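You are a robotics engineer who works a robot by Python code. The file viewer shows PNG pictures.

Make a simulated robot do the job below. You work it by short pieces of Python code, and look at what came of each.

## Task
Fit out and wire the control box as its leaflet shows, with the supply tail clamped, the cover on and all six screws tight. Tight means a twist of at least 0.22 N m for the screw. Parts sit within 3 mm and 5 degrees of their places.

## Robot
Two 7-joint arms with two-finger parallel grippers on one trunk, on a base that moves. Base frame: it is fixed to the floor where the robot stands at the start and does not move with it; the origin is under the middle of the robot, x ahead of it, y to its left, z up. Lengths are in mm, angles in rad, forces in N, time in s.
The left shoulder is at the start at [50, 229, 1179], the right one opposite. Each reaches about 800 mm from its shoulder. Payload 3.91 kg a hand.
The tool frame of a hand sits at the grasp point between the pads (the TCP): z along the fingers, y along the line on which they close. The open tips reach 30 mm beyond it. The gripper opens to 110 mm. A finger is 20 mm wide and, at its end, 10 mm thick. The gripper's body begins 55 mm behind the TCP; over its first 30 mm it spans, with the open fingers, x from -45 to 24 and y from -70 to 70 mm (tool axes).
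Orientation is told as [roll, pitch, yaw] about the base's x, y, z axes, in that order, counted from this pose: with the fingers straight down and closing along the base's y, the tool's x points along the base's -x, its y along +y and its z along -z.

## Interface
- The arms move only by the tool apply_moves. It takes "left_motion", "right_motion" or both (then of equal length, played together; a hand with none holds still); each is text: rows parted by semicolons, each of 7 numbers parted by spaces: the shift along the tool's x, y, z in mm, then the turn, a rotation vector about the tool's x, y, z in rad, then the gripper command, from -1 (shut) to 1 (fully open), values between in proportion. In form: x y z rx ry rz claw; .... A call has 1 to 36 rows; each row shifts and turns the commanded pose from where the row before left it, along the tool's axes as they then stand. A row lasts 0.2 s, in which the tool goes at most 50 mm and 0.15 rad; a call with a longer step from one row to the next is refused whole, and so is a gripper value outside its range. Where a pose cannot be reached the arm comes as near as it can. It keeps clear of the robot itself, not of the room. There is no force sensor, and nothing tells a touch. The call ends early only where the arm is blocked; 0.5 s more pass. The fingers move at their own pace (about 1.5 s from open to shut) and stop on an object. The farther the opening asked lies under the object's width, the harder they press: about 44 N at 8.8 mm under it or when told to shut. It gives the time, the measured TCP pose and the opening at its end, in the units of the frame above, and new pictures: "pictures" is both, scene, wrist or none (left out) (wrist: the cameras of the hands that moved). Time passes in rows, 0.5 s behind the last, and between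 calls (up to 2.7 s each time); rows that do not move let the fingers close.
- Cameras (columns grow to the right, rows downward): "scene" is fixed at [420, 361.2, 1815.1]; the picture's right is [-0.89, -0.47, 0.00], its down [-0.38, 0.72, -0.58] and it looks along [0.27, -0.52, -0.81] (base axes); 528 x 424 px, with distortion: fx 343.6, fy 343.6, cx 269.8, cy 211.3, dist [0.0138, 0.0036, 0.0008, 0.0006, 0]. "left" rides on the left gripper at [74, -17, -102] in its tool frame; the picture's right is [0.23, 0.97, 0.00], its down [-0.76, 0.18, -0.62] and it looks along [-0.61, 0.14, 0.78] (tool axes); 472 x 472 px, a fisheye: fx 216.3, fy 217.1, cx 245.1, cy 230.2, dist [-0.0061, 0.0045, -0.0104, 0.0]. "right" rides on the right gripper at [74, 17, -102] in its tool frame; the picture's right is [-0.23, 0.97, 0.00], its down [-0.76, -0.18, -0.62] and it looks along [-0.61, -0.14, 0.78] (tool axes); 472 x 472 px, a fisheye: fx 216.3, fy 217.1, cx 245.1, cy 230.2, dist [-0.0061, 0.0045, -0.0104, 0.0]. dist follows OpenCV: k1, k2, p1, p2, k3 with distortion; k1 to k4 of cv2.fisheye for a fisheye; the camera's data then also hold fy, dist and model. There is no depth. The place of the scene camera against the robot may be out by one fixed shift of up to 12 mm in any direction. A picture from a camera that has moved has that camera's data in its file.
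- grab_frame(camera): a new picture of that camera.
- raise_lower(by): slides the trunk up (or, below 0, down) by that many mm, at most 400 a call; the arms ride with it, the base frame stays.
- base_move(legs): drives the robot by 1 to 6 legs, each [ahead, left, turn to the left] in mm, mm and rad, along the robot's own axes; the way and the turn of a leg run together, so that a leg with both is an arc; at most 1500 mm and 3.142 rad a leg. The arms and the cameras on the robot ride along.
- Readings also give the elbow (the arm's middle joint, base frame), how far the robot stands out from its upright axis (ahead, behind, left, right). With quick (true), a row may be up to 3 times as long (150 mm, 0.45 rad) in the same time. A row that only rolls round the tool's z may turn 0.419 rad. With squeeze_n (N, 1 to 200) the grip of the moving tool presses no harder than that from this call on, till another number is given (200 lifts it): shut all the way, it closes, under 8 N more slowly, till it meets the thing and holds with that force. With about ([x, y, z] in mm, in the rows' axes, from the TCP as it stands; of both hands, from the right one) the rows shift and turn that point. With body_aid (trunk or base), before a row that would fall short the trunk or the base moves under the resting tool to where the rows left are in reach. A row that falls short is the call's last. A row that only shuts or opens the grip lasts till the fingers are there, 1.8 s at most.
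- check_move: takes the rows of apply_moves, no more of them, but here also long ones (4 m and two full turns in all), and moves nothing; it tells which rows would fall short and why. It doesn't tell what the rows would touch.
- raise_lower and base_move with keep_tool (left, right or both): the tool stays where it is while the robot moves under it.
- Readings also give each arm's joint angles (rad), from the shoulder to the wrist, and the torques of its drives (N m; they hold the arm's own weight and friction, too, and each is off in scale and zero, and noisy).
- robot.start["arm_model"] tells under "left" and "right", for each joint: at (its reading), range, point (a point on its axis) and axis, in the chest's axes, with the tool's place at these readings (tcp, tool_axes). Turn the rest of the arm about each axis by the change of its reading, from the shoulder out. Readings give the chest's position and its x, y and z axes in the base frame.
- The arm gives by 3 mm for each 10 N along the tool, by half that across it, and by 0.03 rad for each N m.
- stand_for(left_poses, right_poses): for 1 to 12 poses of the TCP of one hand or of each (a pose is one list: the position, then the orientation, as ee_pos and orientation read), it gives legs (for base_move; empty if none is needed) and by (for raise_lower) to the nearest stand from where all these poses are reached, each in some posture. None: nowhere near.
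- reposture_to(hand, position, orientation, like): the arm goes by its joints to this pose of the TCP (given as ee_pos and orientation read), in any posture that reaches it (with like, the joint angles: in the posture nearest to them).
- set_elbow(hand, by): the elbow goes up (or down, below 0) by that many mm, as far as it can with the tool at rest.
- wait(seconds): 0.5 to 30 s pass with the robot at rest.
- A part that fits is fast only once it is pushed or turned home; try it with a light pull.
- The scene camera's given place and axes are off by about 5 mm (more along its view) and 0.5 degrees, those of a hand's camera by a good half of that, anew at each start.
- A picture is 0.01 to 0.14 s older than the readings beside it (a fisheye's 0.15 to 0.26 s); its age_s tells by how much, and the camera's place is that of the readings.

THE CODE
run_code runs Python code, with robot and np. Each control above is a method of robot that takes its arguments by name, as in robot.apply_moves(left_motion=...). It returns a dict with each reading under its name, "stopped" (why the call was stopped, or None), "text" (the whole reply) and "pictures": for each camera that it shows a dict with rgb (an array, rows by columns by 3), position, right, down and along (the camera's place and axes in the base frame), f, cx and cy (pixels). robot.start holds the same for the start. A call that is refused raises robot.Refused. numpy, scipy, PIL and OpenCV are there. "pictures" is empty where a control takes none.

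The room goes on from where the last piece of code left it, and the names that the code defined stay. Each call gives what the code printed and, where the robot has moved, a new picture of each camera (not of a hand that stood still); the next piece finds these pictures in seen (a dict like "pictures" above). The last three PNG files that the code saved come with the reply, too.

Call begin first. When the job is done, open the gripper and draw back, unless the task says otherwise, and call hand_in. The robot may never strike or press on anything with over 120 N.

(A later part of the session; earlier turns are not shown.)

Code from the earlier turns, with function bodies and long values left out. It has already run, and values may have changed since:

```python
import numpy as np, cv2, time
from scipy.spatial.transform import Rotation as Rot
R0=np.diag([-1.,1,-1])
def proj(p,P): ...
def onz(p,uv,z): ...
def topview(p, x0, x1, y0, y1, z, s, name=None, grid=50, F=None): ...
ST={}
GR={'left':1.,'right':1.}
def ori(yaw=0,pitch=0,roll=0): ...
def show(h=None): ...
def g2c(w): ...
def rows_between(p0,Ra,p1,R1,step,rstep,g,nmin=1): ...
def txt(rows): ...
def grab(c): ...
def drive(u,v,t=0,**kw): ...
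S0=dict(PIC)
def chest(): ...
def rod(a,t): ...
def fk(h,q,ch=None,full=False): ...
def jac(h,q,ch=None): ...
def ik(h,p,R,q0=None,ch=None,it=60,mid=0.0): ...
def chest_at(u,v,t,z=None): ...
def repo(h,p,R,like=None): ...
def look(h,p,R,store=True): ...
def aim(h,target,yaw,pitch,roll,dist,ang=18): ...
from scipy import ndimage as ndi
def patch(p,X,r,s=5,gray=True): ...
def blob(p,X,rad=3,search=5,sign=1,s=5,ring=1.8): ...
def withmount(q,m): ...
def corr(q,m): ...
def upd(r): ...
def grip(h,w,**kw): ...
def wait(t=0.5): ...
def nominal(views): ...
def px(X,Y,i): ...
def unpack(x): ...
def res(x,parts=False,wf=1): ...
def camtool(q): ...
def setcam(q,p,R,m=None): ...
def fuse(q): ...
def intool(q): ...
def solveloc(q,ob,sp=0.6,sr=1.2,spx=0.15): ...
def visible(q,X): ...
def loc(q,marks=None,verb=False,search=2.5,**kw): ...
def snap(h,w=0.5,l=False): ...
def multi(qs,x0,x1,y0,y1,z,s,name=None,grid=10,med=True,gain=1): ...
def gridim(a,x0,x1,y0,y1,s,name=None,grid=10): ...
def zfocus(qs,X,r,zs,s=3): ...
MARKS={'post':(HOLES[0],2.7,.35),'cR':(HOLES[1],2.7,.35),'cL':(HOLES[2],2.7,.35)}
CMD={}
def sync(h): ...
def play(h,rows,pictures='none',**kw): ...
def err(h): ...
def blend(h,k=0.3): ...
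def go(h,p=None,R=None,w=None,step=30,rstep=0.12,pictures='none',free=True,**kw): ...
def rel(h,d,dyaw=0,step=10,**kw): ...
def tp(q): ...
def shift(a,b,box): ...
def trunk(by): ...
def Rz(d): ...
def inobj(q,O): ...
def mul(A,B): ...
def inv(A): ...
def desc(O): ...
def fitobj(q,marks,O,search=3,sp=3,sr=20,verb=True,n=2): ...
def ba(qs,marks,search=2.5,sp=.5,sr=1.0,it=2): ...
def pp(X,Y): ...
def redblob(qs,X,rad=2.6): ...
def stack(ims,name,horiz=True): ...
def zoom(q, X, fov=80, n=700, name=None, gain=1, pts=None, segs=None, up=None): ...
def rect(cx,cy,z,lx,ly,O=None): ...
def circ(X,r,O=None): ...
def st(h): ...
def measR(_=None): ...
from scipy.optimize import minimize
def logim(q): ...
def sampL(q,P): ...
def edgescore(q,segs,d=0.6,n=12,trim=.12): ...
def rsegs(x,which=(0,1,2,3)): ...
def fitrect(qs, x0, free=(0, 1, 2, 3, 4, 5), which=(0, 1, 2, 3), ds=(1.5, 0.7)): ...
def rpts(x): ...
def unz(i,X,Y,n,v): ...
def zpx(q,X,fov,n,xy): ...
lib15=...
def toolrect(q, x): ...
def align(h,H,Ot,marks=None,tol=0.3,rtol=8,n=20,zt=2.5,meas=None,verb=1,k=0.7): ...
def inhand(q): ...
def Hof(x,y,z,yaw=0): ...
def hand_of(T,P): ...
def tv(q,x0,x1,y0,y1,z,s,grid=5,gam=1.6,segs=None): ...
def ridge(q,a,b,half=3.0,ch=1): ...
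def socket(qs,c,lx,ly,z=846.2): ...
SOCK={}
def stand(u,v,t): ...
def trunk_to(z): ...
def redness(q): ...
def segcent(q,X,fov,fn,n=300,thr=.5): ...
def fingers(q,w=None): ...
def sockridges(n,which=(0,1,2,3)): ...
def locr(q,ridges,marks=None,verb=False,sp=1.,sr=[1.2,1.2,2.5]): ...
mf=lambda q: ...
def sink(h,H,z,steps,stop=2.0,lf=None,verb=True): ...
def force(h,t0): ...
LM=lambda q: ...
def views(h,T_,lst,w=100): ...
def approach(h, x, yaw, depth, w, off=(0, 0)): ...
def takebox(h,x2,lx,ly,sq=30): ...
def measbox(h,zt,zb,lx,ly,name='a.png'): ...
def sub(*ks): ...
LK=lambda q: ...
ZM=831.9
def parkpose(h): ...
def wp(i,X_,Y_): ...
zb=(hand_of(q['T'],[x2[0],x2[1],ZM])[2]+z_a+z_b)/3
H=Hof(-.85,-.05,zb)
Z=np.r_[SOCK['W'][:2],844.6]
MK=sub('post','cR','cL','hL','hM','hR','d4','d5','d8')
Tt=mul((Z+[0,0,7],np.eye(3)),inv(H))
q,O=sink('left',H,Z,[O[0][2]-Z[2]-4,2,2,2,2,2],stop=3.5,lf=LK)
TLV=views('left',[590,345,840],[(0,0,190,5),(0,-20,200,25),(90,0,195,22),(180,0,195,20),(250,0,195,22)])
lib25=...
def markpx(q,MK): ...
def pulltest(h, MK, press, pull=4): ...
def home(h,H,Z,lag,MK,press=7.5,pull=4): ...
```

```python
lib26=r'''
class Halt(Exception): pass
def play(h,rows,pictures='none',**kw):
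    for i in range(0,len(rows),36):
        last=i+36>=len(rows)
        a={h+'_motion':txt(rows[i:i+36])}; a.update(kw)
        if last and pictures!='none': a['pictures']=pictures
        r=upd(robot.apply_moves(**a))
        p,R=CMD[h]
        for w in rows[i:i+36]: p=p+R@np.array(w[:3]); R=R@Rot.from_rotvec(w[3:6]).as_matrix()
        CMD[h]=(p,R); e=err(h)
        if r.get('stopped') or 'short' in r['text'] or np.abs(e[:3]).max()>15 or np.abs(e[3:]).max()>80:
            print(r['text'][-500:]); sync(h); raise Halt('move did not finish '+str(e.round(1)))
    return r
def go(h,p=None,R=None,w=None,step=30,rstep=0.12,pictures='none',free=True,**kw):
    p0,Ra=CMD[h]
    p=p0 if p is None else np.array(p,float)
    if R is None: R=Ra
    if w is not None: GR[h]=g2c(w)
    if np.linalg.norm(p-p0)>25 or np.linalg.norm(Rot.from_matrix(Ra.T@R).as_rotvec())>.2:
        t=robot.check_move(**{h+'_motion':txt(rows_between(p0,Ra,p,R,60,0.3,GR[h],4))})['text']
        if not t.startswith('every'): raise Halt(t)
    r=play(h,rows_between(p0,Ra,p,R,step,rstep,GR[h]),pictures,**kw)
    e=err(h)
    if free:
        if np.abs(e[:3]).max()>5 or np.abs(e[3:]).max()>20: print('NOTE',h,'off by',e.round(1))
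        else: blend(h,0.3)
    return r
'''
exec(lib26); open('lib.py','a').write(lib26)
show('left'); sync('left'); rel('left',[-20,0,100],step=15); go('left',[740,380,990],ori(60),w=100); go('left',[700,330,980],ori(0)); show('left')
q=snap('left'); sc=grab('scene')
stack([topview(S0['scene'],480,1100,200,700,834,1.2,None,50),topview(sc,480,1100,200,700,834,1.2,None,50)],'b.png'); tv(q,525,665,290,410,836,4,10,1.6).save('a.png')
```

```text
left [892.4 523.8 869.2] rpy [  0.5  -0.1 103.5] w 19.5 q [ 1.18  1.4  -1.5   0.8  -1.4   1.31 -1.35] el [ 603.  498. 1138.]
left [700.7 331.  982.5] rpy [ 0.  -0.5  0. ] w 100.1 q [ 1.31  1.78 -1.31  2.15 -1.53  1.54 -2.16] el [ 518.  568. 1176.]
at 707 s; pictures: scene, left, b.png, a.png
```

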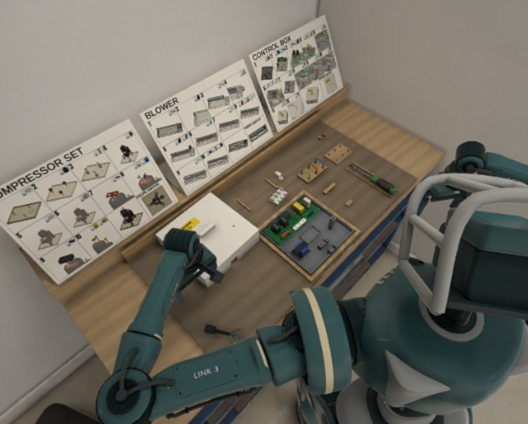

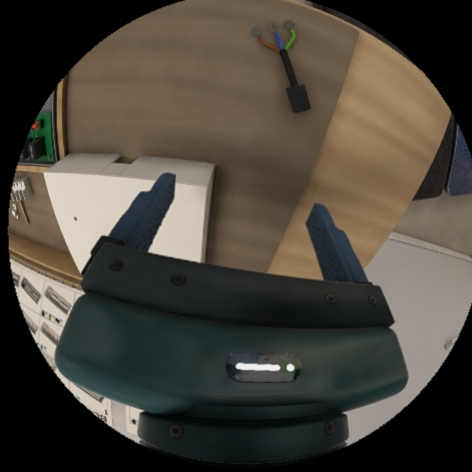

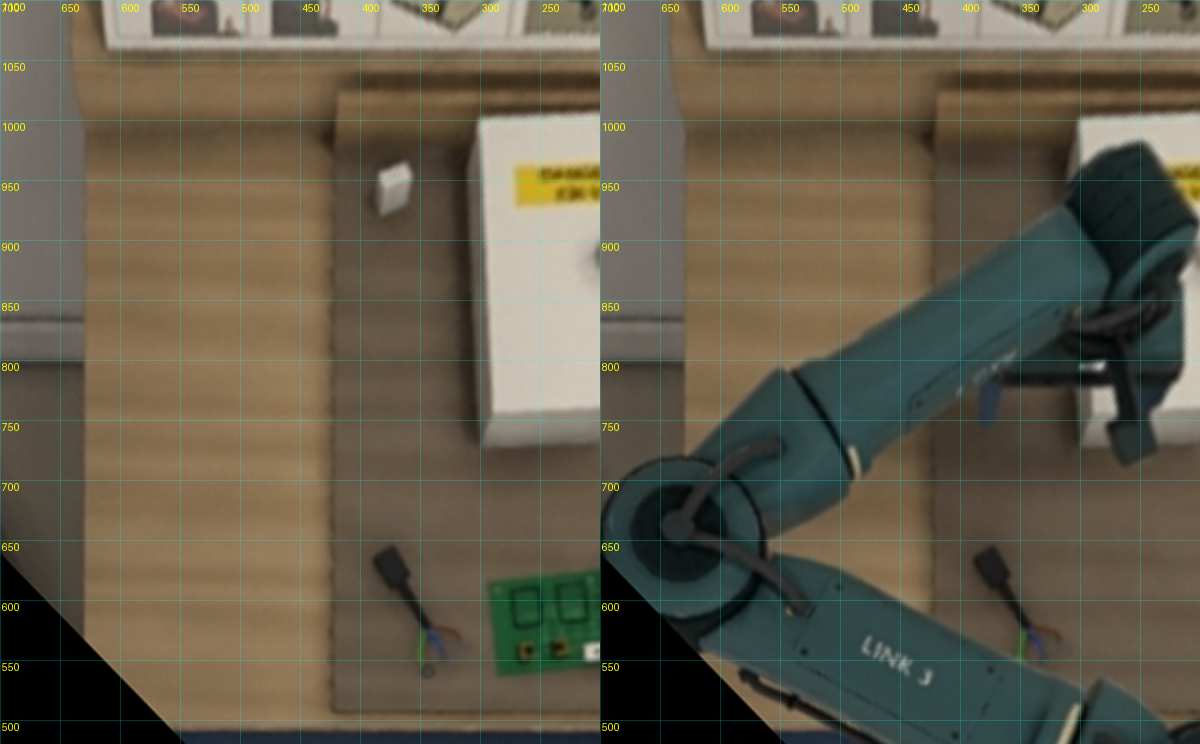

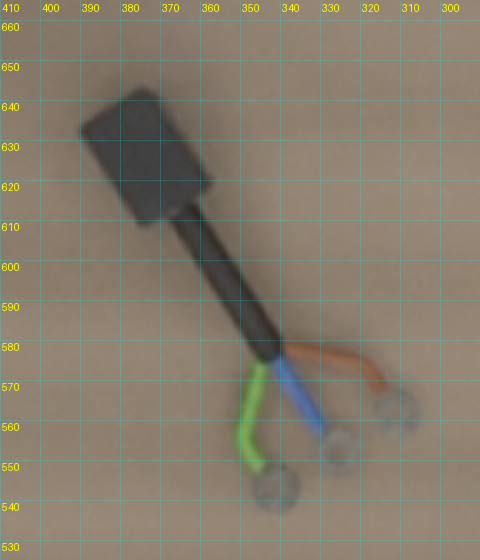

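```python
go('left',[700,50,990],ori(0)); go('left',[715,-138,935],ori(0),w=20); grip('left',20)
q,O=align('left',H,(Z+[0,0,40],np.eye(3)),MK,tol=.6); trunk(-(O[0][2]-Z[2])); print(grip('left',0,squeeze_n=25))
q,O=sink('left',H,Z,[3,3],stop=9,lf=LK); pulltest('left',MK,6,4.5)
grip('left',17); rel('left',[0,0,60],step=8)
```

```text
align 0 [-1.35 -1.71  0.33] [-2.6  0.  -2.3]
align 1 [ 0.08 -0.23 -0.72] [-1.9 -0.6 -2.4]
11.0
sink 3.0 [-0.26  0.03 -0.31] lag [-0.1  0.   2.9] F [-0.5  1.6  6.4] w 11.0
sink 3.0 [-0.21  0.01 -0.17] lag [-0.1  0.   6.1] F [ 0.1  2.2 10.6] w 11.0
pull: hand rose 3.7; against the box 0.83; F [ -0.2  -3.2 -12.5] px 2.34
at 723 s; pictures: scene, right, left
```

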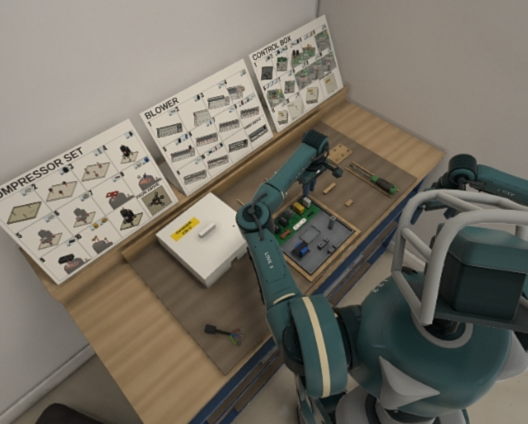

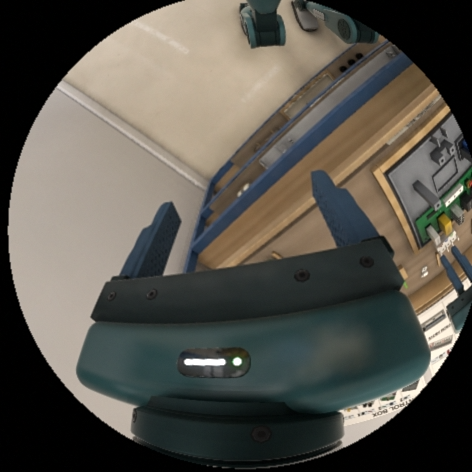

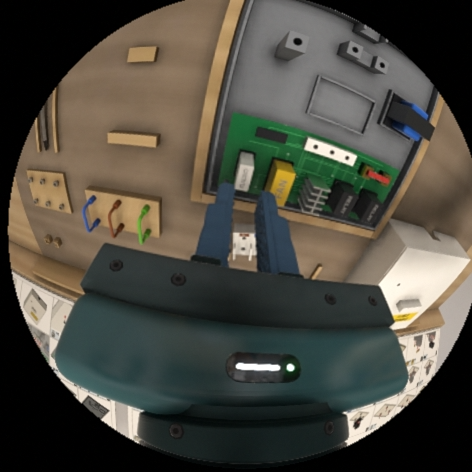

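```python
trunk_to(1175); go('left',*parkpose('left')); go('right',*parkpose('right'))
stand(198,-115,0); stand(207,-115,0.6)
go('right',[720,-100,1000],ori(0),w=100); q=snap('right'); q=loc(q,MK,verb=True,sp=1.5,sr=[1.2,1.2,4],search=3.5)
TBV=views('right',[812,-100,850],[(0,0,195,5),(0,-20,215,28),(-90,0,200,22),(-170,0,200,20),(-170,-15,215,30)]); show('right')
tv(TBV[0],780,850,-145,-55,848,10,10,1).save('a.png'); stack([zoom(x,[812,-100,848],95,420,None,.8) for x in TBV[1:]],'b.png')
```

```text
base [ 194.706 -113.467    0.003] [434.0, 295.0, 557.0, 557.0]
base [ 206.766 -119.853    0.6  ] [434.0, 295.0, 557.0, 557.0]
loc ['post', 'cR', 'cL', 'hL', 'hM', 'hR', 'd4', 'd5', 'd8'] [-1.44 -0.32 -0.97  0.23  0.11  2.96] res 0.28
right [865.6 -95.7 923.3] rpy [   0.   -15.2 -170.1] w 100.2 q [ 1.32  0.65 -1.26  0.84 -1.68  1.77  0.6 ] el [ 683. -280. 1116.]
at 749 s; pictures: scene, right, left, a.png, b.png
```

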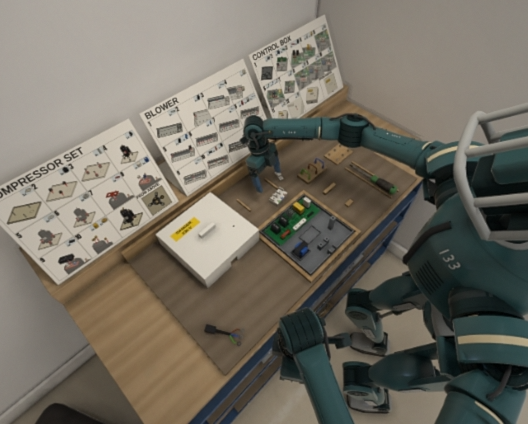

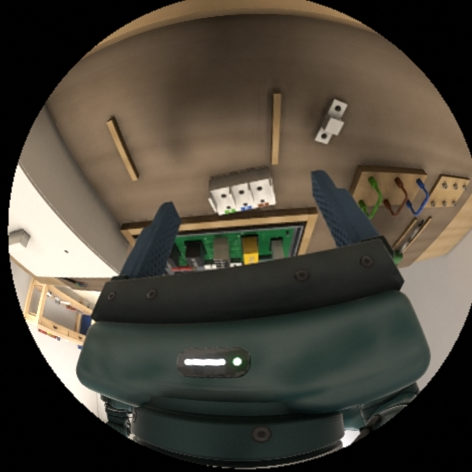

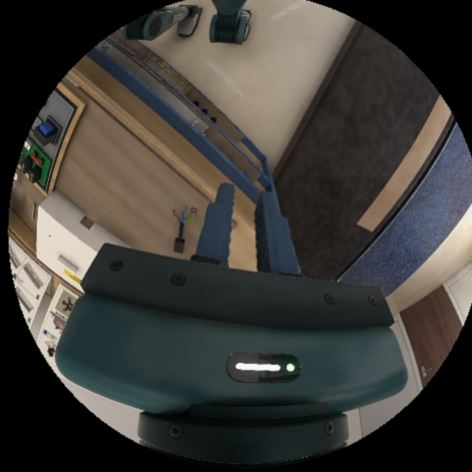

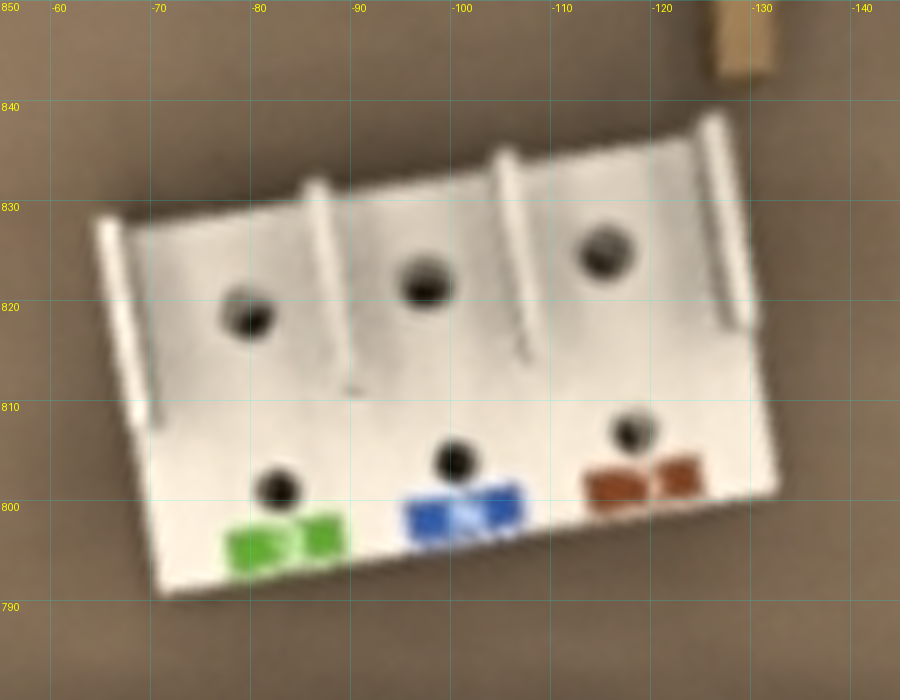

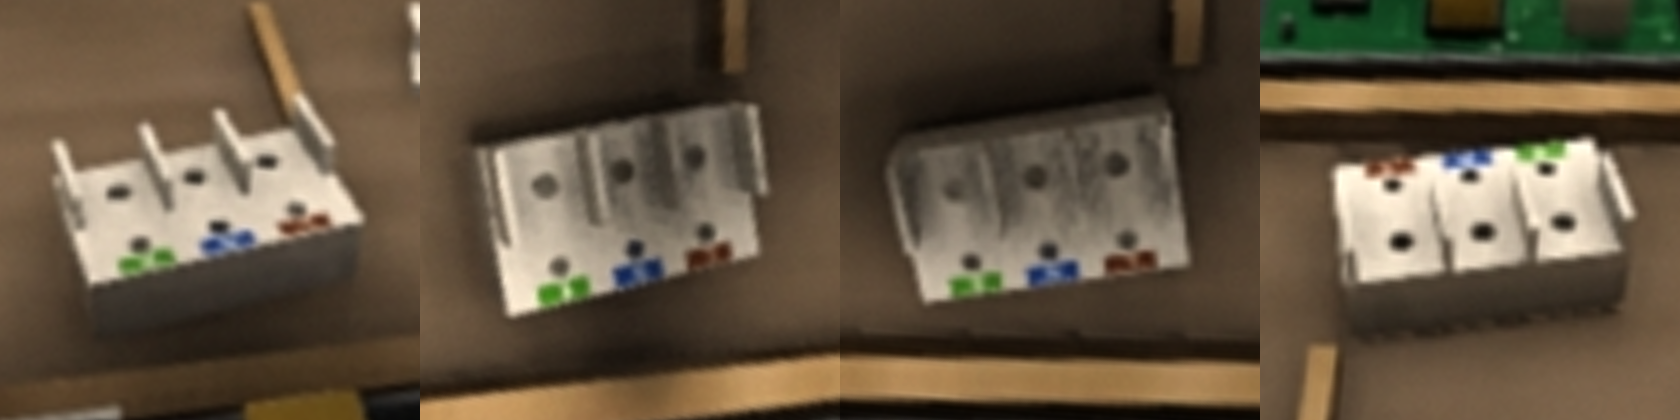

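```python
def tbp(X_,Y_): return onz(TBV[0],proj(TBV[0],[850-Y_/10,-55-X_/10,848])[0],850)
mk={n:(tbp(*p_),r_,.2) for n,p_,r_ in[('sG',(249,313),2.5),('sN',(426,284),2.5),('sB',(605,254),2.5),('jG',(279,490),2.1),('jN',(456,462),2.1),('jB',(633,432),2.1)]}
TBV2,mk=ba(TBV,mk)
Xs=np.array([v[0] for v in mk.values()]); d=(Xs[2]-Xs[0]+Xs[5]-Xs[3]); yw=np.degrees(np.arctan2(d[1],d[0]))-90; zt=Xs[:,2].mean(); print(yw,zt)
c=Xs.mean(0); xT=fitrect(TBV2,[c[0]+1,c[1],yw,36,61.5,zt],free=(0,3),which=(0,2)); print(xT)
TB0=(np.r_[xT[:2],zt],Rz(yw)); print({k:(TB0[1].T@(v[0]-TB0[0])).round(2) for k,v in mk.items()})
QT=[inobj(x,TB0) for x in TBV2]
stack([multi(QT,-24,24,-36,36,0,10,None,5,med=False)]+[zoom(QT[i],[0,0,0],80,480,None,.8,segs=[rect(0,0,0,xT[3],61.2),rect(0,0,ZM-zt,xT[3],61.2),rect(-8,0,9,20,61.2)]) for i in(1,4)],'a.png')
```

```text
sG [817.92 -79.55 850.59] 5 0.31
sN [820.85 -97.34 850.42] 5 0.1
sB [ 823.84 -115.06  850.38] 5 0.2
jG [800.49 -82.63 850.43] 5 0.09
jN [ 803.38 -100.24  850.56] 5 0.08
jB [ 806.35 -117.95  850.45] 5 0.16
-170.55820566440832 850.4706604606104
[ 813.143  -98.794 -170.558   37.038   61.5    850.471]
{'sG': array([ -7.87, -18.2 ,   0.12]), 'sN': array([-7.85, -0.17, -0.05]), 'sB': array([-7.88, 17.8 , -0.09]), 'jG': array([  9.83, -18.02,  -0.04]), 'jN': array([ 9.87, -0.17,  0.09]), 'jB': array([ 9.84, 17.78, -0.02])}
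at 749 s; pictures: a.png
```

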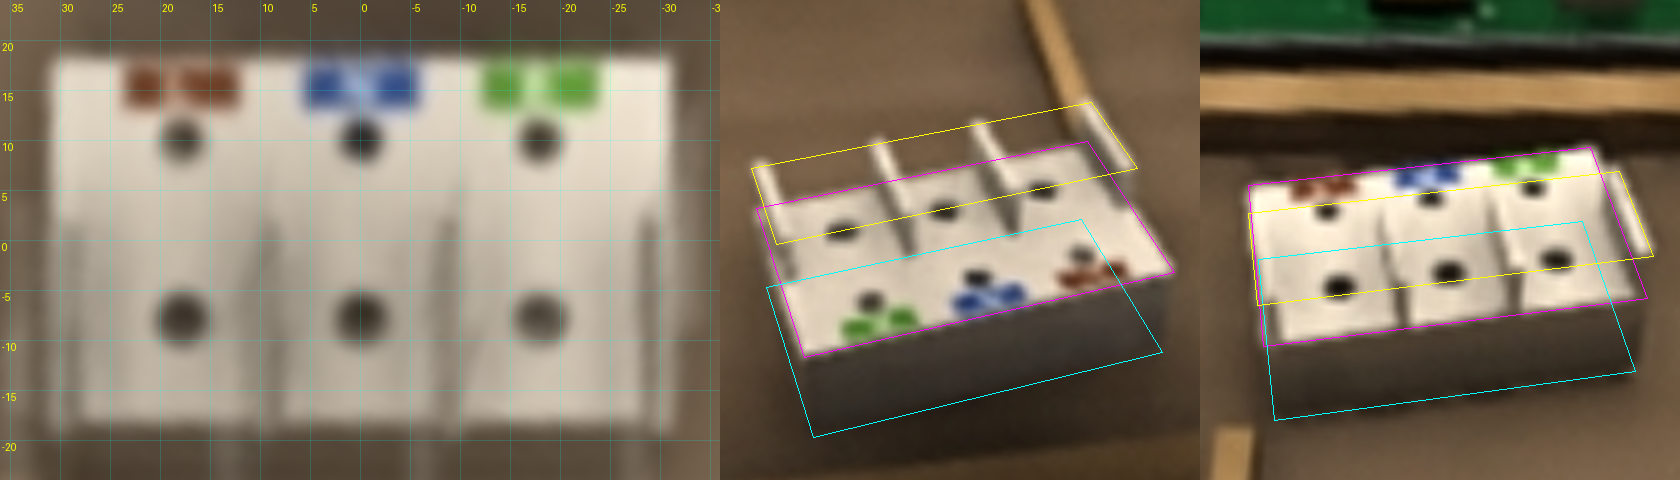

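```python
TB0=(TB0[0]+TB0[1]@np.array([0,-.17,0]),TB0[1])
TM={n:(np.array([x_,y_,0.]),r_,.25) for n,x_,y_,r_ in[('sG',-7.87,-17.98,2.5),('sN',-7.87,0,2.5),('sB',-7.87,17.98,2.5),('jG',9.85,-17.93,2.1),('jN',9.85,0,2.1),('jB',9.85,17.93,2.1)]}
G=TB0[0]+[0,0,21]; Rg=ori(yw)
go('right',G+[0,0,50],Rg,w=76); go('right',G+[0,0,25],Rg,step=12); q=snap('right'); O=fitobj(q,TM,TB0); print(desc(O),hand_of(q['T'],O[0]))
go('right',G,Rg,step=6); q=snap('right'); O=fitobj(q,TM,TB0); hh=hand_of(q['T'],O[0]); print(desc(O),hh)
if 'loc' in loc(inobj(q,O),TM) and np.abs(hh[:2]).max()<3:
    print(grip('right',0,squeeze_n=40)); rel('right',[0,0,15],step=6); q=snap('right'); O=fitobj(q,TM,(O[0]+[0,0,15],O[1]),sr=8); H=mul(inv(q['T']),O); print(desc((R0@H[0],R0@H[1])))
    rel('right',[0,0,90],step=20)
```

```text
loc ['sG', 'sN', 'sB', 'jG', 'jN', 'jB'] [-0.16 -0.06 -0.08  1.05 -4.33  0.53] res 0.17
[ 813.06  -99.14  850.35   -0.14    0.99 -170.64] [  1.371  -0.148 -44.397]
loc ['sN', 'sB', 'jG', 'jN', 'jB'] [-0.04 -0.03  0.01  1.25 -1.16  0.52] res 0.11
[ 813.4   -98.67  849.23   -0.4     0.34 -170.75] [  0.047  -0.455 -21.244]
60.6
loc ['sG', 'sB', 'jG', 'jN', 'jB'] [ 0.    0.06 -0.06 -2.94 -1.75 -1.45] res 0.16
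[ -0.42   0.09 -20.62  -0.17   0.57  -0.05]
at 757 s; pictures: scene, right
```

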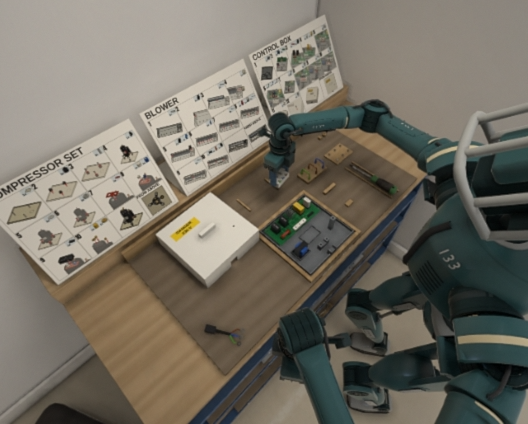

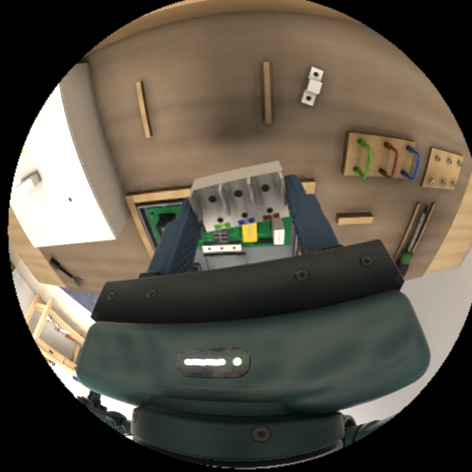

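```python
go('right',[720,-90,990],ori(-85)); go('right',[630,-60.4,960],ori(0)); q=snap('right')
O=fitobj(q,TM,mul(q['T'],Hof(-.4,.1,-20.7)),sr=2); H=mul(inv(q['T']),O); print(desc((R0@H[0],R0@H[1])))
H=Hof(*(R0@H[0])); Z=np.array([630.2,-60.4,854.4]); MK=sub('post','cR','cL','hL','hM','hR')
Tt=mul((Z+[0,0,13],np.eye(3)),inv(H)); go('right',Tt[0]+[0,0,25],Tt[1]); go('right',*Tt,step=8); q=loc(snap('right'),MK,verb=True,sp=1.5,sr=[1.2,1.2,4],search=3.5)
exec(lib15.replace("q=loc(q,marks,sp=1.2,sr=[1.2,1.2,2.5])","q=loc(q,marks,sp=1.5,sr=[1.2,1.2,4],search=3.5)"))
LK=lambda q: loc(q,MK,sp=1.5,sr=[1.2,1.2,4],search=3.5)
q,O=align('right',H,(Z+[0,0,13],np.eye(3)),MK,tol=.3,rtol=7)
q,O=sink('right',H,Z,[O[0][2]-Z[2]-8,3,3,2,2,2,2],stop=3.5,lf=LK)
zoom(q,Z,100,600,'a.png',1.2,up=[1,0,0])
```

```text
loc ['sG', 'sN', 'sB', 'jG', 'jN', 'jB'] [ 0.01 -0.   -0.    0.01  0.16  0.28] res 0.07
[ -0.17   0.01 -21.05   0.    -0.02  -0.04]
loc ['post', 'cR', 'cL', 'hL', 'hM', 'hR'] [-0.44 -0.51 -0.15 -0.4   1.73  3.68] res 0.43
align 0 [0.75 0.71 1.41] [-1.6 -3.1 -3.4]
align 1 [ 0.05 -0.14  1.48] [-1.7 -3.6 -4.1]
sink 3.5 [ 0.11  0.13 11.08] lag [ 0.1 -0.   3.1] F [-0.1 -0.7  0.7] w 60.6
sink 3.0 [-0.26  0.1   5.89] lag [-0.2 -0.   0.9] F [-0.3 -1.   1.6] w 60.6
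sink 3.0 [-0.33  0.28  2.01] lag [-0.3  0.1  0. ] F [-0.3 -0.9  1.6] w 60.6
sink 2.0 [-0.02  0.28  1.98] lag [0.  0.2 2. ] F [-0.1 -0.8  0.7] w 60.6
sink 2.0 [-0.27  0.26 -0.23] lag [-0.2  0.1  1.8] F [-0.7 -0.5  2.4] w 60.6
sink 2.0 [-0.28  0.27 -0.19] lag [-0.3  0.1  3.8] F [-0.8 -1.7  8. ] w 60.6
at 772 s; pictures: scene, right, left, a.png
```

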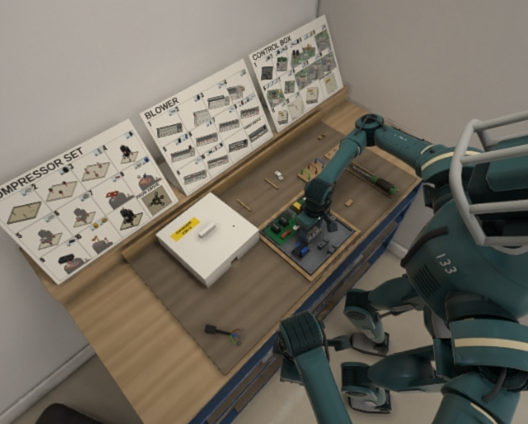

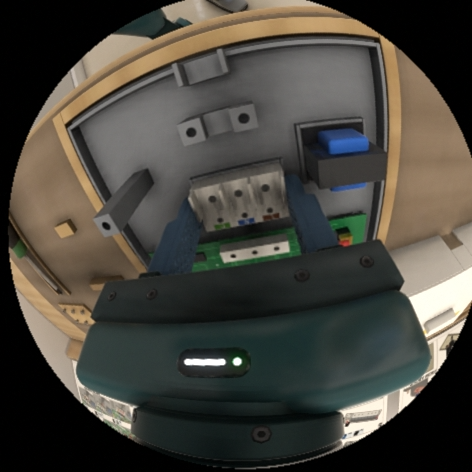

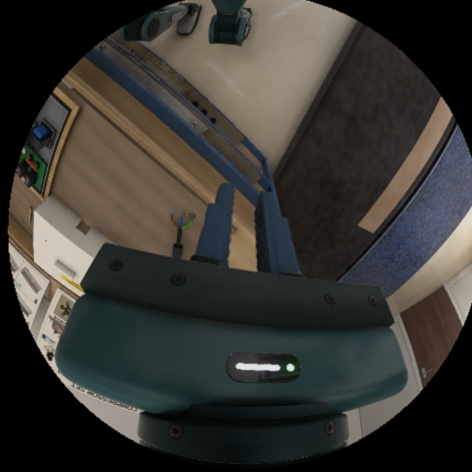

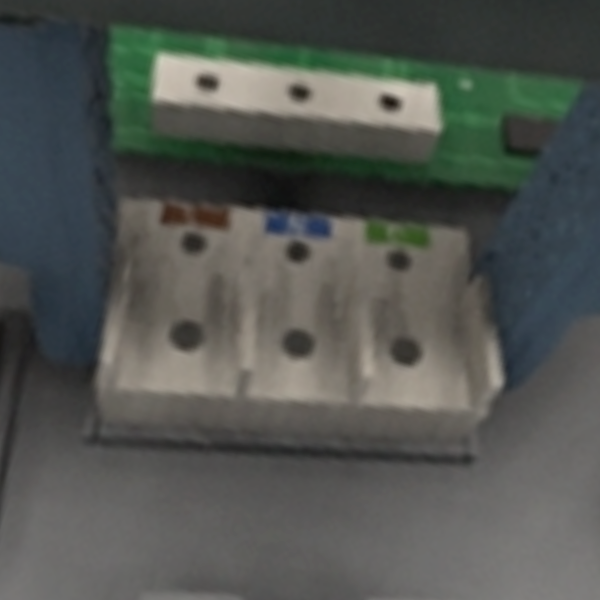

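```python
home('right',H,Z,3,MK,pull=3.5)
grip('right',66); rel('right',[0,0,60],step=8); grip('right',100)
NV=views('right',[630,-65,856],[(0,0,200,8),(40,0,215,20),(0,-15,230,22),(-60,0,210,15),(-120,0,210,15),(-180,0,210,15)])
mk=dict(MK); 
for k,v in TM.items(): mk[k]=(Z+v[0],)+v[1:]
NV=[loc(x,MK,sp=1.5,sr=[1.2,1.2,4],search=3.5,verb=True) for x in NV]
NV2,mk2=ba(NV,mk,sp=.3,sr=1.)
for k in MK: print(k,(mk2[k][0]-MK[k][0]).round(2))
```

```text
sink 4.5 [-0.3   0.28 -0.2 ] lag [-0.   0.   4.5] F [-1.2 -2.6 11. ] w 60.6
pull: hand rose 0.1; against the box 0.02; F [  1.4   3.7 -23.9] px 0.09
loc ['post', 'cR', 'cL', 'hL', 'hM', 'hR'] [-0.43 -0.41  0.15  0.14  0.68  4.18] res 0.46
loc ['post', 'cR', 'cL', 'hL', 'hM', 'hR'] [-1.16 -0.89 -0.62  0.54  0.53  6.38] res 0.3
loc ['post', 'cR', 'cL', 'hL', 'hM', 'hR'] [ 0.17 -0.49 -0.12 -0.17  1.    3.55] res 0.19
loc ['post', 'cR', 'cL', 'hL', 'hM', 'hR'] [-0.4  -0.55 -0.93 -0.23  0.36  3.15] res 0.44
loc ['post', 'cR', 'cL', 'hL', 'hM', 'hR'] [-0.68  0.05 -0.2  -0.14 -0.05  4.95] res 0.39
loc ['cR', 'cL', 'hL', 'hM', 'hR'] [-0.29 -0.53 -1.17 -0.02 -0.15  2.  ] res 0.13
post [ 599.29 -129.84  896.4 ] 5 0.08
cR [574.32 -75.24 860.18] 6 0.1
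cL [574.26 -45.39 860.21] 6 0.12
hL [676.98 -42.55 853.96] 6 0.1
hM [676.95 -60.46 854.19] 6 0.06
hR [677.06 -78.32 853.95] 6 0.05
sG [622.04 -78.08 854.02] 6 0.11
sN [621.93 -60.13 854.16] 6 0.1
sB [621.92 -42.24 854.11] 6 0.07
jG [639.73 -78.05 854.19] 6 0.09
jN [639.73 -60.12 854.27] 6 0.12
jB [639.67 -42.22 854.35] 6 0.09
post [ 0.02  0.26 -0.25]
cR [-0.1  -0.03  0.09]
cL [-0.17 -0.04  0.1 ]
hL [ 0.02 -0.11  0.01]
hM [ 0.04 -0.04  0.23]
hR [ 0.11  0.02 -0.14]
at 793 s; pictures: scene, right
```

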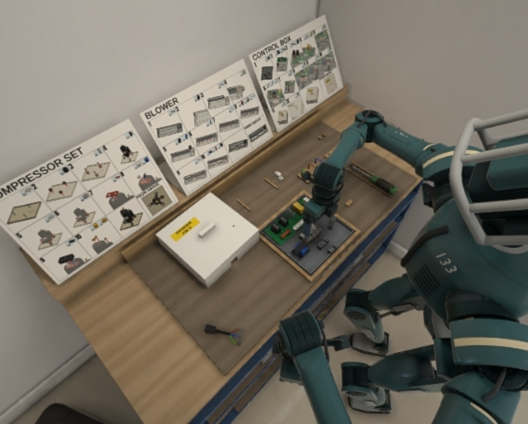

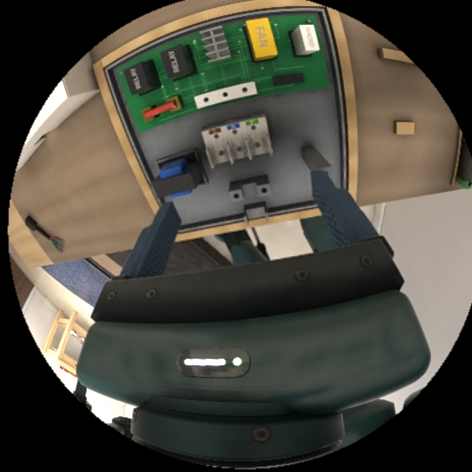

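```python
MARKS.update(mk2)
go('right',[740,-220,980],ori(-120))
JV=views('right',[808,-283,855],[(-90,0,195,8),(-90,-30,210,30),(-170,0,200,20),(0,0,200,20),(0,-25,210,30)]); show('right')
stack([zoom(x,[808,-283,855],135,600,None,1.4) for x in JV[:3]],'a.png'); stack([zoom(x,[808,-283,855],135,600,None,1.4) for x in JV[3:]],'b.png')
```

```text
right [ 748.6 -278.9  914.9] rpy [ -0.1 -24.9  -0.1] w 99.5 q [ 0.95  1.68 -1.26  2.25 -2.17  1.16 -1.78] el [ 545. -542. 1173.]
at 811 s; pictures: scene, right, a.png, b.png
```

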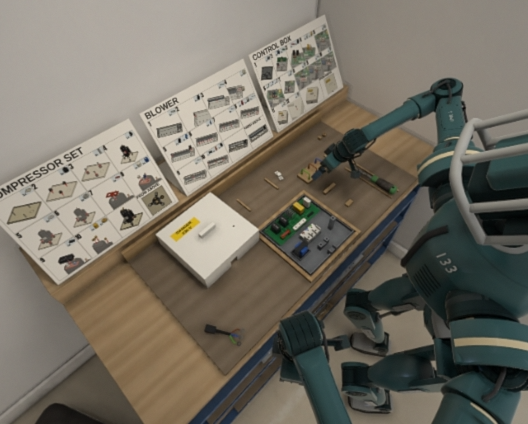

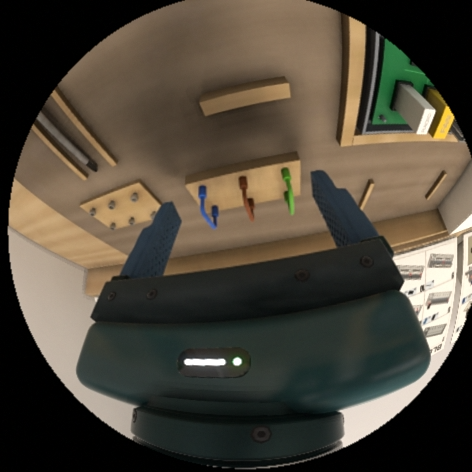

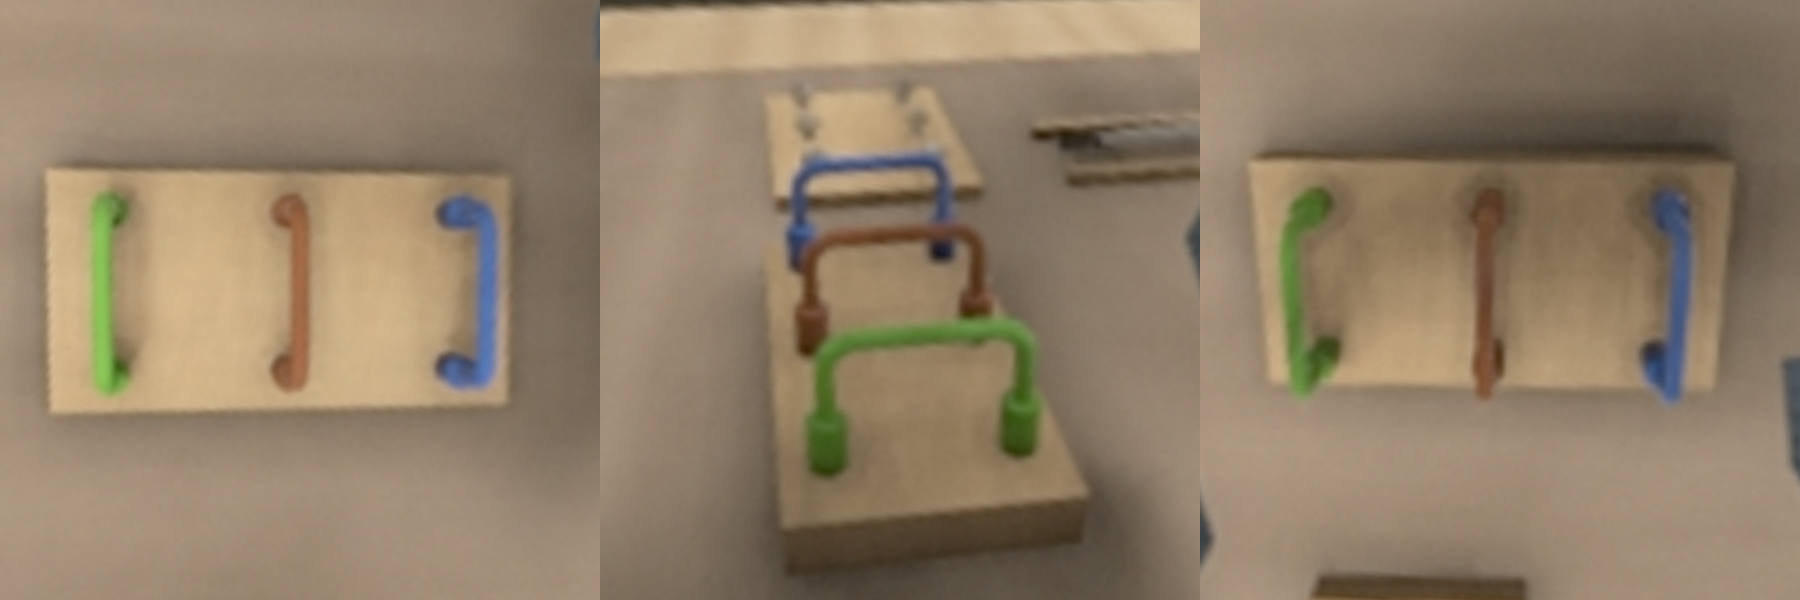

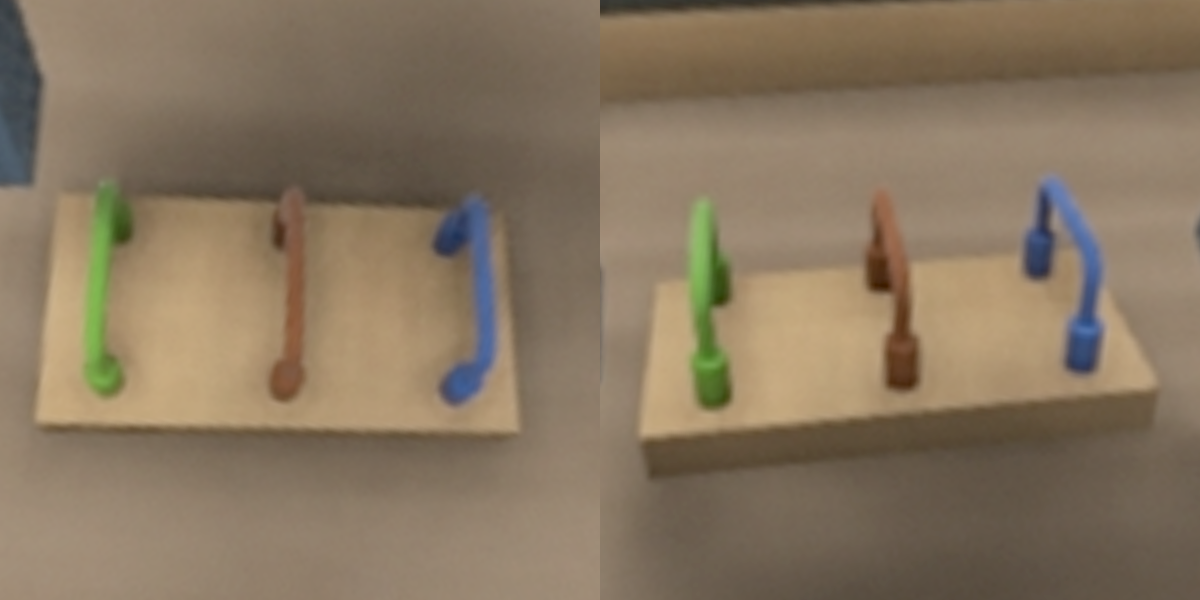

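```python
lib27=r'''
def colmap(q,col):
    f=q['rgb'].astype(np.float32)+3; s_=f.sum(2); r,g,b=[f[...,i]/s_ for i in range(3)]
    return {'green':g-r,'blue':b-r,'brown':r-g}[col]
def tubescore(q,m,segs,ring=1.3):
    A=[];B=[]
    for a,b,r in segs:
        P=a+(b-a)*np.linspace(.1,.9,10)[:,None]; nn=np.cross(b-a,(a+b)/2-q['position']); nn/=np.linalg.norm(nn)
        for s_ in(1,-1): A.append(P+s_*nn*(r-.9)); B.append(P+s_*nn*(r+.9))
    uv=proj(q,np.vstack(A+B)); S=ndi.map_coordinates(m,[uv[:,1],uv[:,0]],order=1,mode='nearest').reshape(2,-1)
    return (S[0]-S[1]).mean()
def jsegs(O,h=28.,sp=18.65,which='all'):
    f=lambda x,z:O[0]+O[1]@np.array([x,0,z])
    S=[(f(-sp+6,0),f(sp-6,0),2.)]
    for s_ in(-1,1): S+=[(f(s_*sp,-6),f(s_*sp,-h+12),2.),(f(s_*sp,-h+10),f(s_*sp,-h+1),3.7)]
    return S
'''
exec(lib27); open('lib.py','a').write(lib27)
JP={}
for col,v0 in(('green',-242.5),('brown',-282.5),('blue',-322.5)):
    ms=[cv2.GaussianBlur(colmap(x,col),(0,0),.7) for x in JV]
    f=lambda p:-sum(tubescore(x,m,jsegs((p[:3],Rz(p[3])))) for x,m in zip(JV,ms))
    best=min((minimize(f,x0,method='Nelder-Mead',options=dict(initial_simplex=np.vstack([x0,x0+np.eye(4)*1.5]))) for x0 in [np.array([808+a,v0+b,c,0.]) for a in(0,2) for b in(-1,1) for c in(869,873)]),key=lambda s_:s_.fun)
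    JP[col]=best.x; print(col,best.x,best.fun)
def jl(p): return [np.array([s_[0],s_[1]]) for s_ in jsegs((p[:3],Rz(p[3])))]
stack([zoom(x,[808,-283,855],125,600,None,1.4,segs=sum([jl(p) for p in JP.values()],[])) for x in (JV[0],JV[1],JV[4])],'a.png')
print(fitrect(JV,[809,-283,0,56,108,844]))
```

```text
green [ 809.441 -240.511  873.23     0.788] -0.526254415512085
brown [ 809.413 -280.764  872.905   -0.907] -0.31424224376678467
blue [ 809.291 -320.402  873.344    0.661] -0.8258934020996094
[ 809.274 -280.586   -0.08    56.13   109.615  844.906]
at 811 s; pictures: a.png
```

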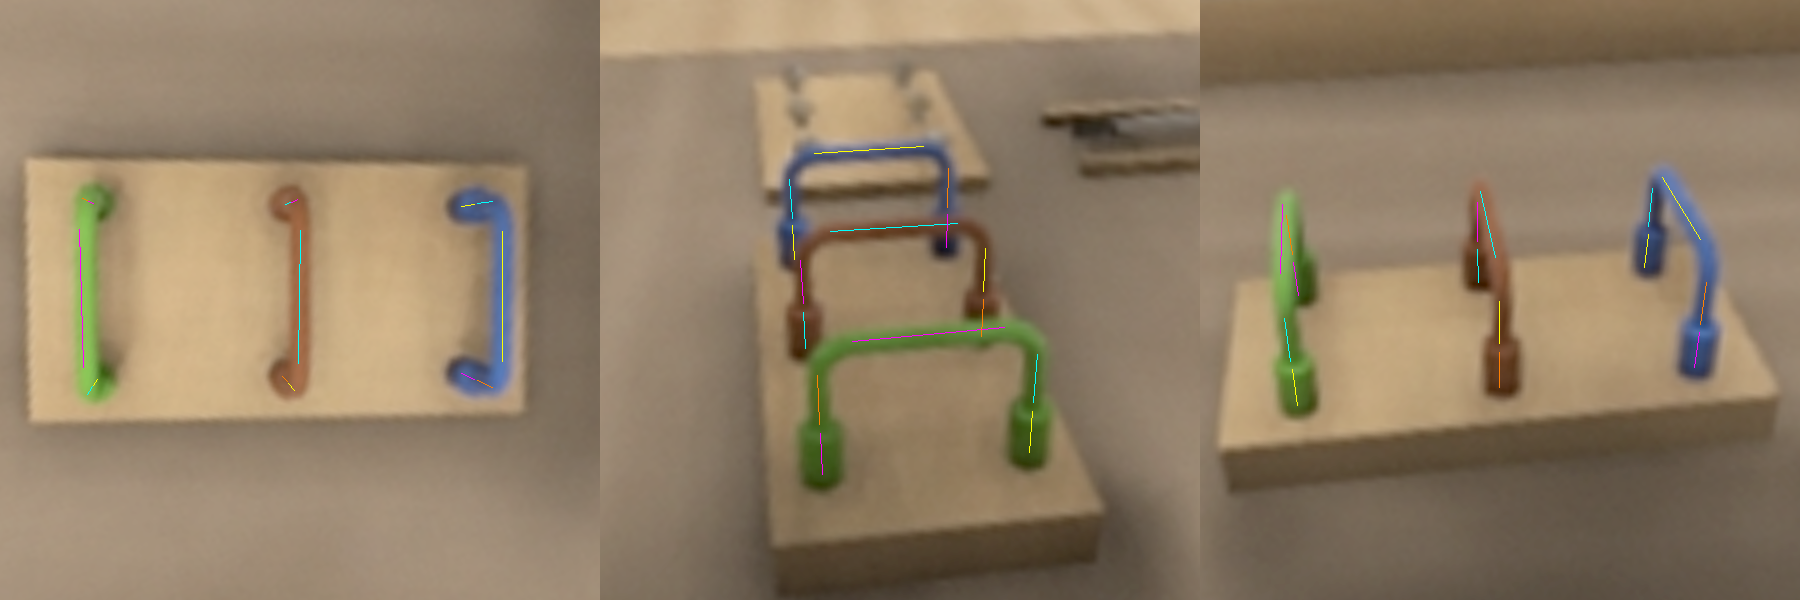

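```python
lib28=r'''
def fitj(q,col,O,free=(0,1),ws=None,segf=None):
    m=cv2.GaussianBlur(colmap(q,col),(0,0),.6); x0=np.zeros(6); fr=list(free)
    def mk(p):
        x=x0.copy(); x[fr]=p; return O[0]+x[:3],Rot.from_rotvec(x[3:]/30).as_matrix()@O[1]
    f=lambda p:-tubescore(q,m,(segf or jsegs)(mk(p)))
    so=minimize(f,np.zeros(len(fr)),method='Nelder-Mead',options=dict(initial_simplex=np.vstack([np.zeros(len(fr)),np.eye(len(fr))*.8])))
    return mk(so.x),-so.fun
def takejumper(col,v0):
    h='right'; X=np.array([809.35,v0,873.2]); G=X+[0,0,22]; O=(X,np.eye(3))
    go(h,G+[0,0,60],ori(0),w=20); go(h,G+[0,0,16],ori(0),step=12); grip(h,20)
    for i in range(5):
        q=snap(h); O1,sc=fitj(q,col,O); e=O1[0]-q['T'][0]; print('seen',(O1[0]-X).round(2),round(sc,3),e.round(2))
        if sc<.02 or np.abs(O1[0]-X).max()>2.5: raise Halt('jumper not seen')
        if abs(e[1])<.35 and abs(e[0])<1: break
        rel(h,[e[0]*.8,e[1]*.8,0])
    zs=[X[2]-q['T'][0][2]+16]; c0=CMD[h][0][2]; trunk(-16); q=snap(h); zs.append(X[2]-q['T'][0][2])
    O1,sc=fitj(q,col,O); print('at grasp',hand_of(q['T'],O1[0]).round(2),round(sc,3))
    if sc<.02: raise Halt('jumper not seen')
    grip(h,0,squeeze_n=40); q=snap(h); zs.append(X[2]-q['T'][0][2]); print('w',ST[h+'_gripper_width'],np.round(zs,2))
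    t0=np.array(ST[h+'_joint torques']); q0=q
    for d in (3,5,15): trunk(d); print(err(h)[:3].round(1),force(h,t0).round(1),ST[h+'_gripper_width'])
    return hand_of(q0['T'],O1[0])[0],np.mean(zs[1:])
'''
exec(lib28); open('lib.py','a').write(lib28)
go('right',[780,-300,960],ori(0))
xj,zj=takejumper('blue',-320.55); q=snap('right'); qh=inhand(q)
stack([zoom(qh,[-12,0,-45],60,700,None,1.4,up=[1,0,0],segs=[np.array([s_[0],s_[1]]) for s_ in jsegs((np.array([xj,0,zj]),np.eye(3)))])],'a.png')
```

```text
seen [ 1.86 -1.47  0.  ] 0.222 [  2.34  -0.93 -38.6 ]
seen [1.3  0.02 0.  ] 0.22 [ -0.17  -0.52 -38.14]
seen [ 1.26 -0.67  0.  ] 0.222 [ -1.14   0.29 -37.22]
seen [ 1.64 -0.41  0.  ] 0.216 [  1.19  -0.18 -38.93]
seen [ 1.39 -0.26  0.  ] 0.225 [  0.88  -0.05 -38.93]
at grasp [  0.9    0.21 -23.09] 0.226
w 2.4 [-22.93 -23.09 -23.09]
[-0.7  1.6  0.6] [ 0.5  0.1 -1.3] 2.4
[-1.2  0.8  0.9] [ 0.4  0.  -1. ] 2.4
[-1.3 -0.1 -1. ] [ 0.7  0.2 -1.8] 2.4
at 825 s; pictures: scene, right, left, a.png
```

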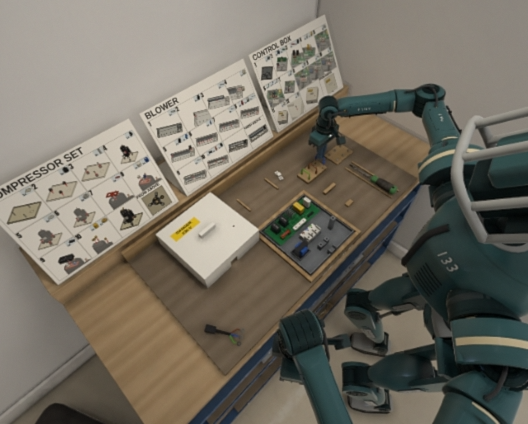

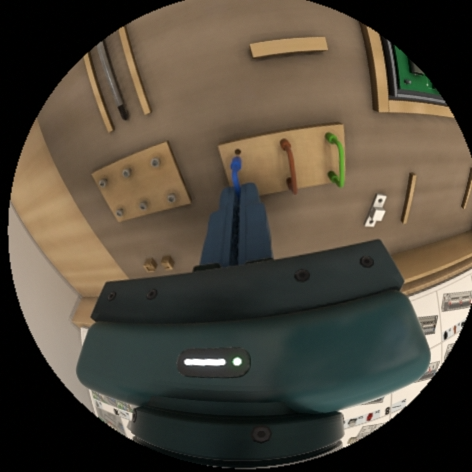

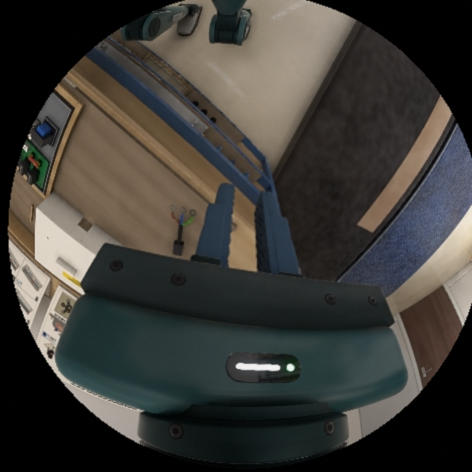

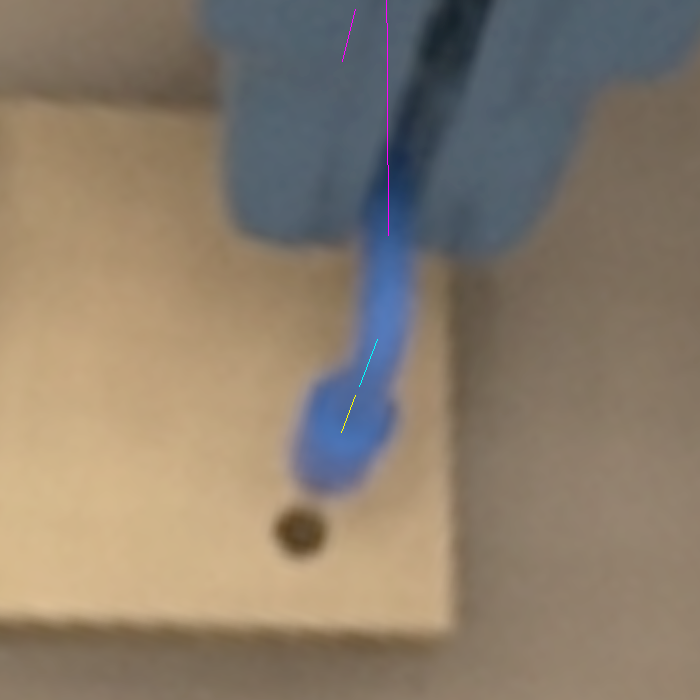

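```python
def pinref(q,v0):
    P,uv,sc=blob(q,[809.35-18.65,v0,844.9],2.1,3); d=P-q['T'][0]; print('hole',P.round(2),round(sc,2),'rel',d.round(2),tp(q)[3:]); return P
P=pinref(q,-320.55)
def jH(q,P,zj):
    Oj=(np.array([P[0]+18.65,P[1],q['T'][0][2]+zj-28.3]),np.eye(3)); Hh=mul(inv(q['T']),Oj); print('H',desc((R0@Hh[0],R0@Hh[1]))); return Hh
H=jH(q,P,zj); H=(H[0],R0@Rot.from_euler('y',desc((R0@H[0],R0@H[1]))[4],degrees=True).as_matrix())
rel('right',[0,0,50],step=15); go('right',[658,-60.3,960],ori(0),step=25)
Z=np.array([658.35,-60.3,854.15]); MK=sub('post','cR','cL','hL','hR','sG','sN','sB','jG','jB')
Tt=mul((Z+[0,0,14],np.eye(3)),inv(H)); go('right',*Tt,step=8); q=loc(snap('right'),MK,verb=True,sp=1.5,sr=[1.2,1.2,4],search=3.5)
q,O=align('right',H,(Z+[0,0,14],np.eye(3)),MK,tol=.25,rtol=7)
f=lambda x,z:O[0]+O[1]@np.array([x,0,z])
zoom(q,[640,-60.3,862],50,700,'a.png',1.3,up=[1,0,0],segs=[[f(-18.65,11),f(-18.65,-8)],circ([-18.65,0,0],3.75,O),[MARKS['jN'][0],MARKS['jN'][0]+[0,0,5]]])
```

```text
hole [ 790.47 -320.57  844.9 ] 0.76 rel [-19.85   0.8  -73.17] [-0.17  0.01  0.16]
H [ -1.19   0.96 -51.39   0.17  -0.01  -0.16]
loc ['post', 'cR', 'cL', 'hL', 'sG', 'sN', 'sB', 'jG', 'jB'] [-1.14 -0.68 -0.96 -0.07  0.49  3.9 ] res 0.14
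align 0 [ 1.32  0.18 -0.24] [ 1.6 -0.1 -5.9]
align 2 [-0.13  0.23 -0.22] [2.5 0.1 2.5]
at 833 s; pictures: scene, right, a.png
```

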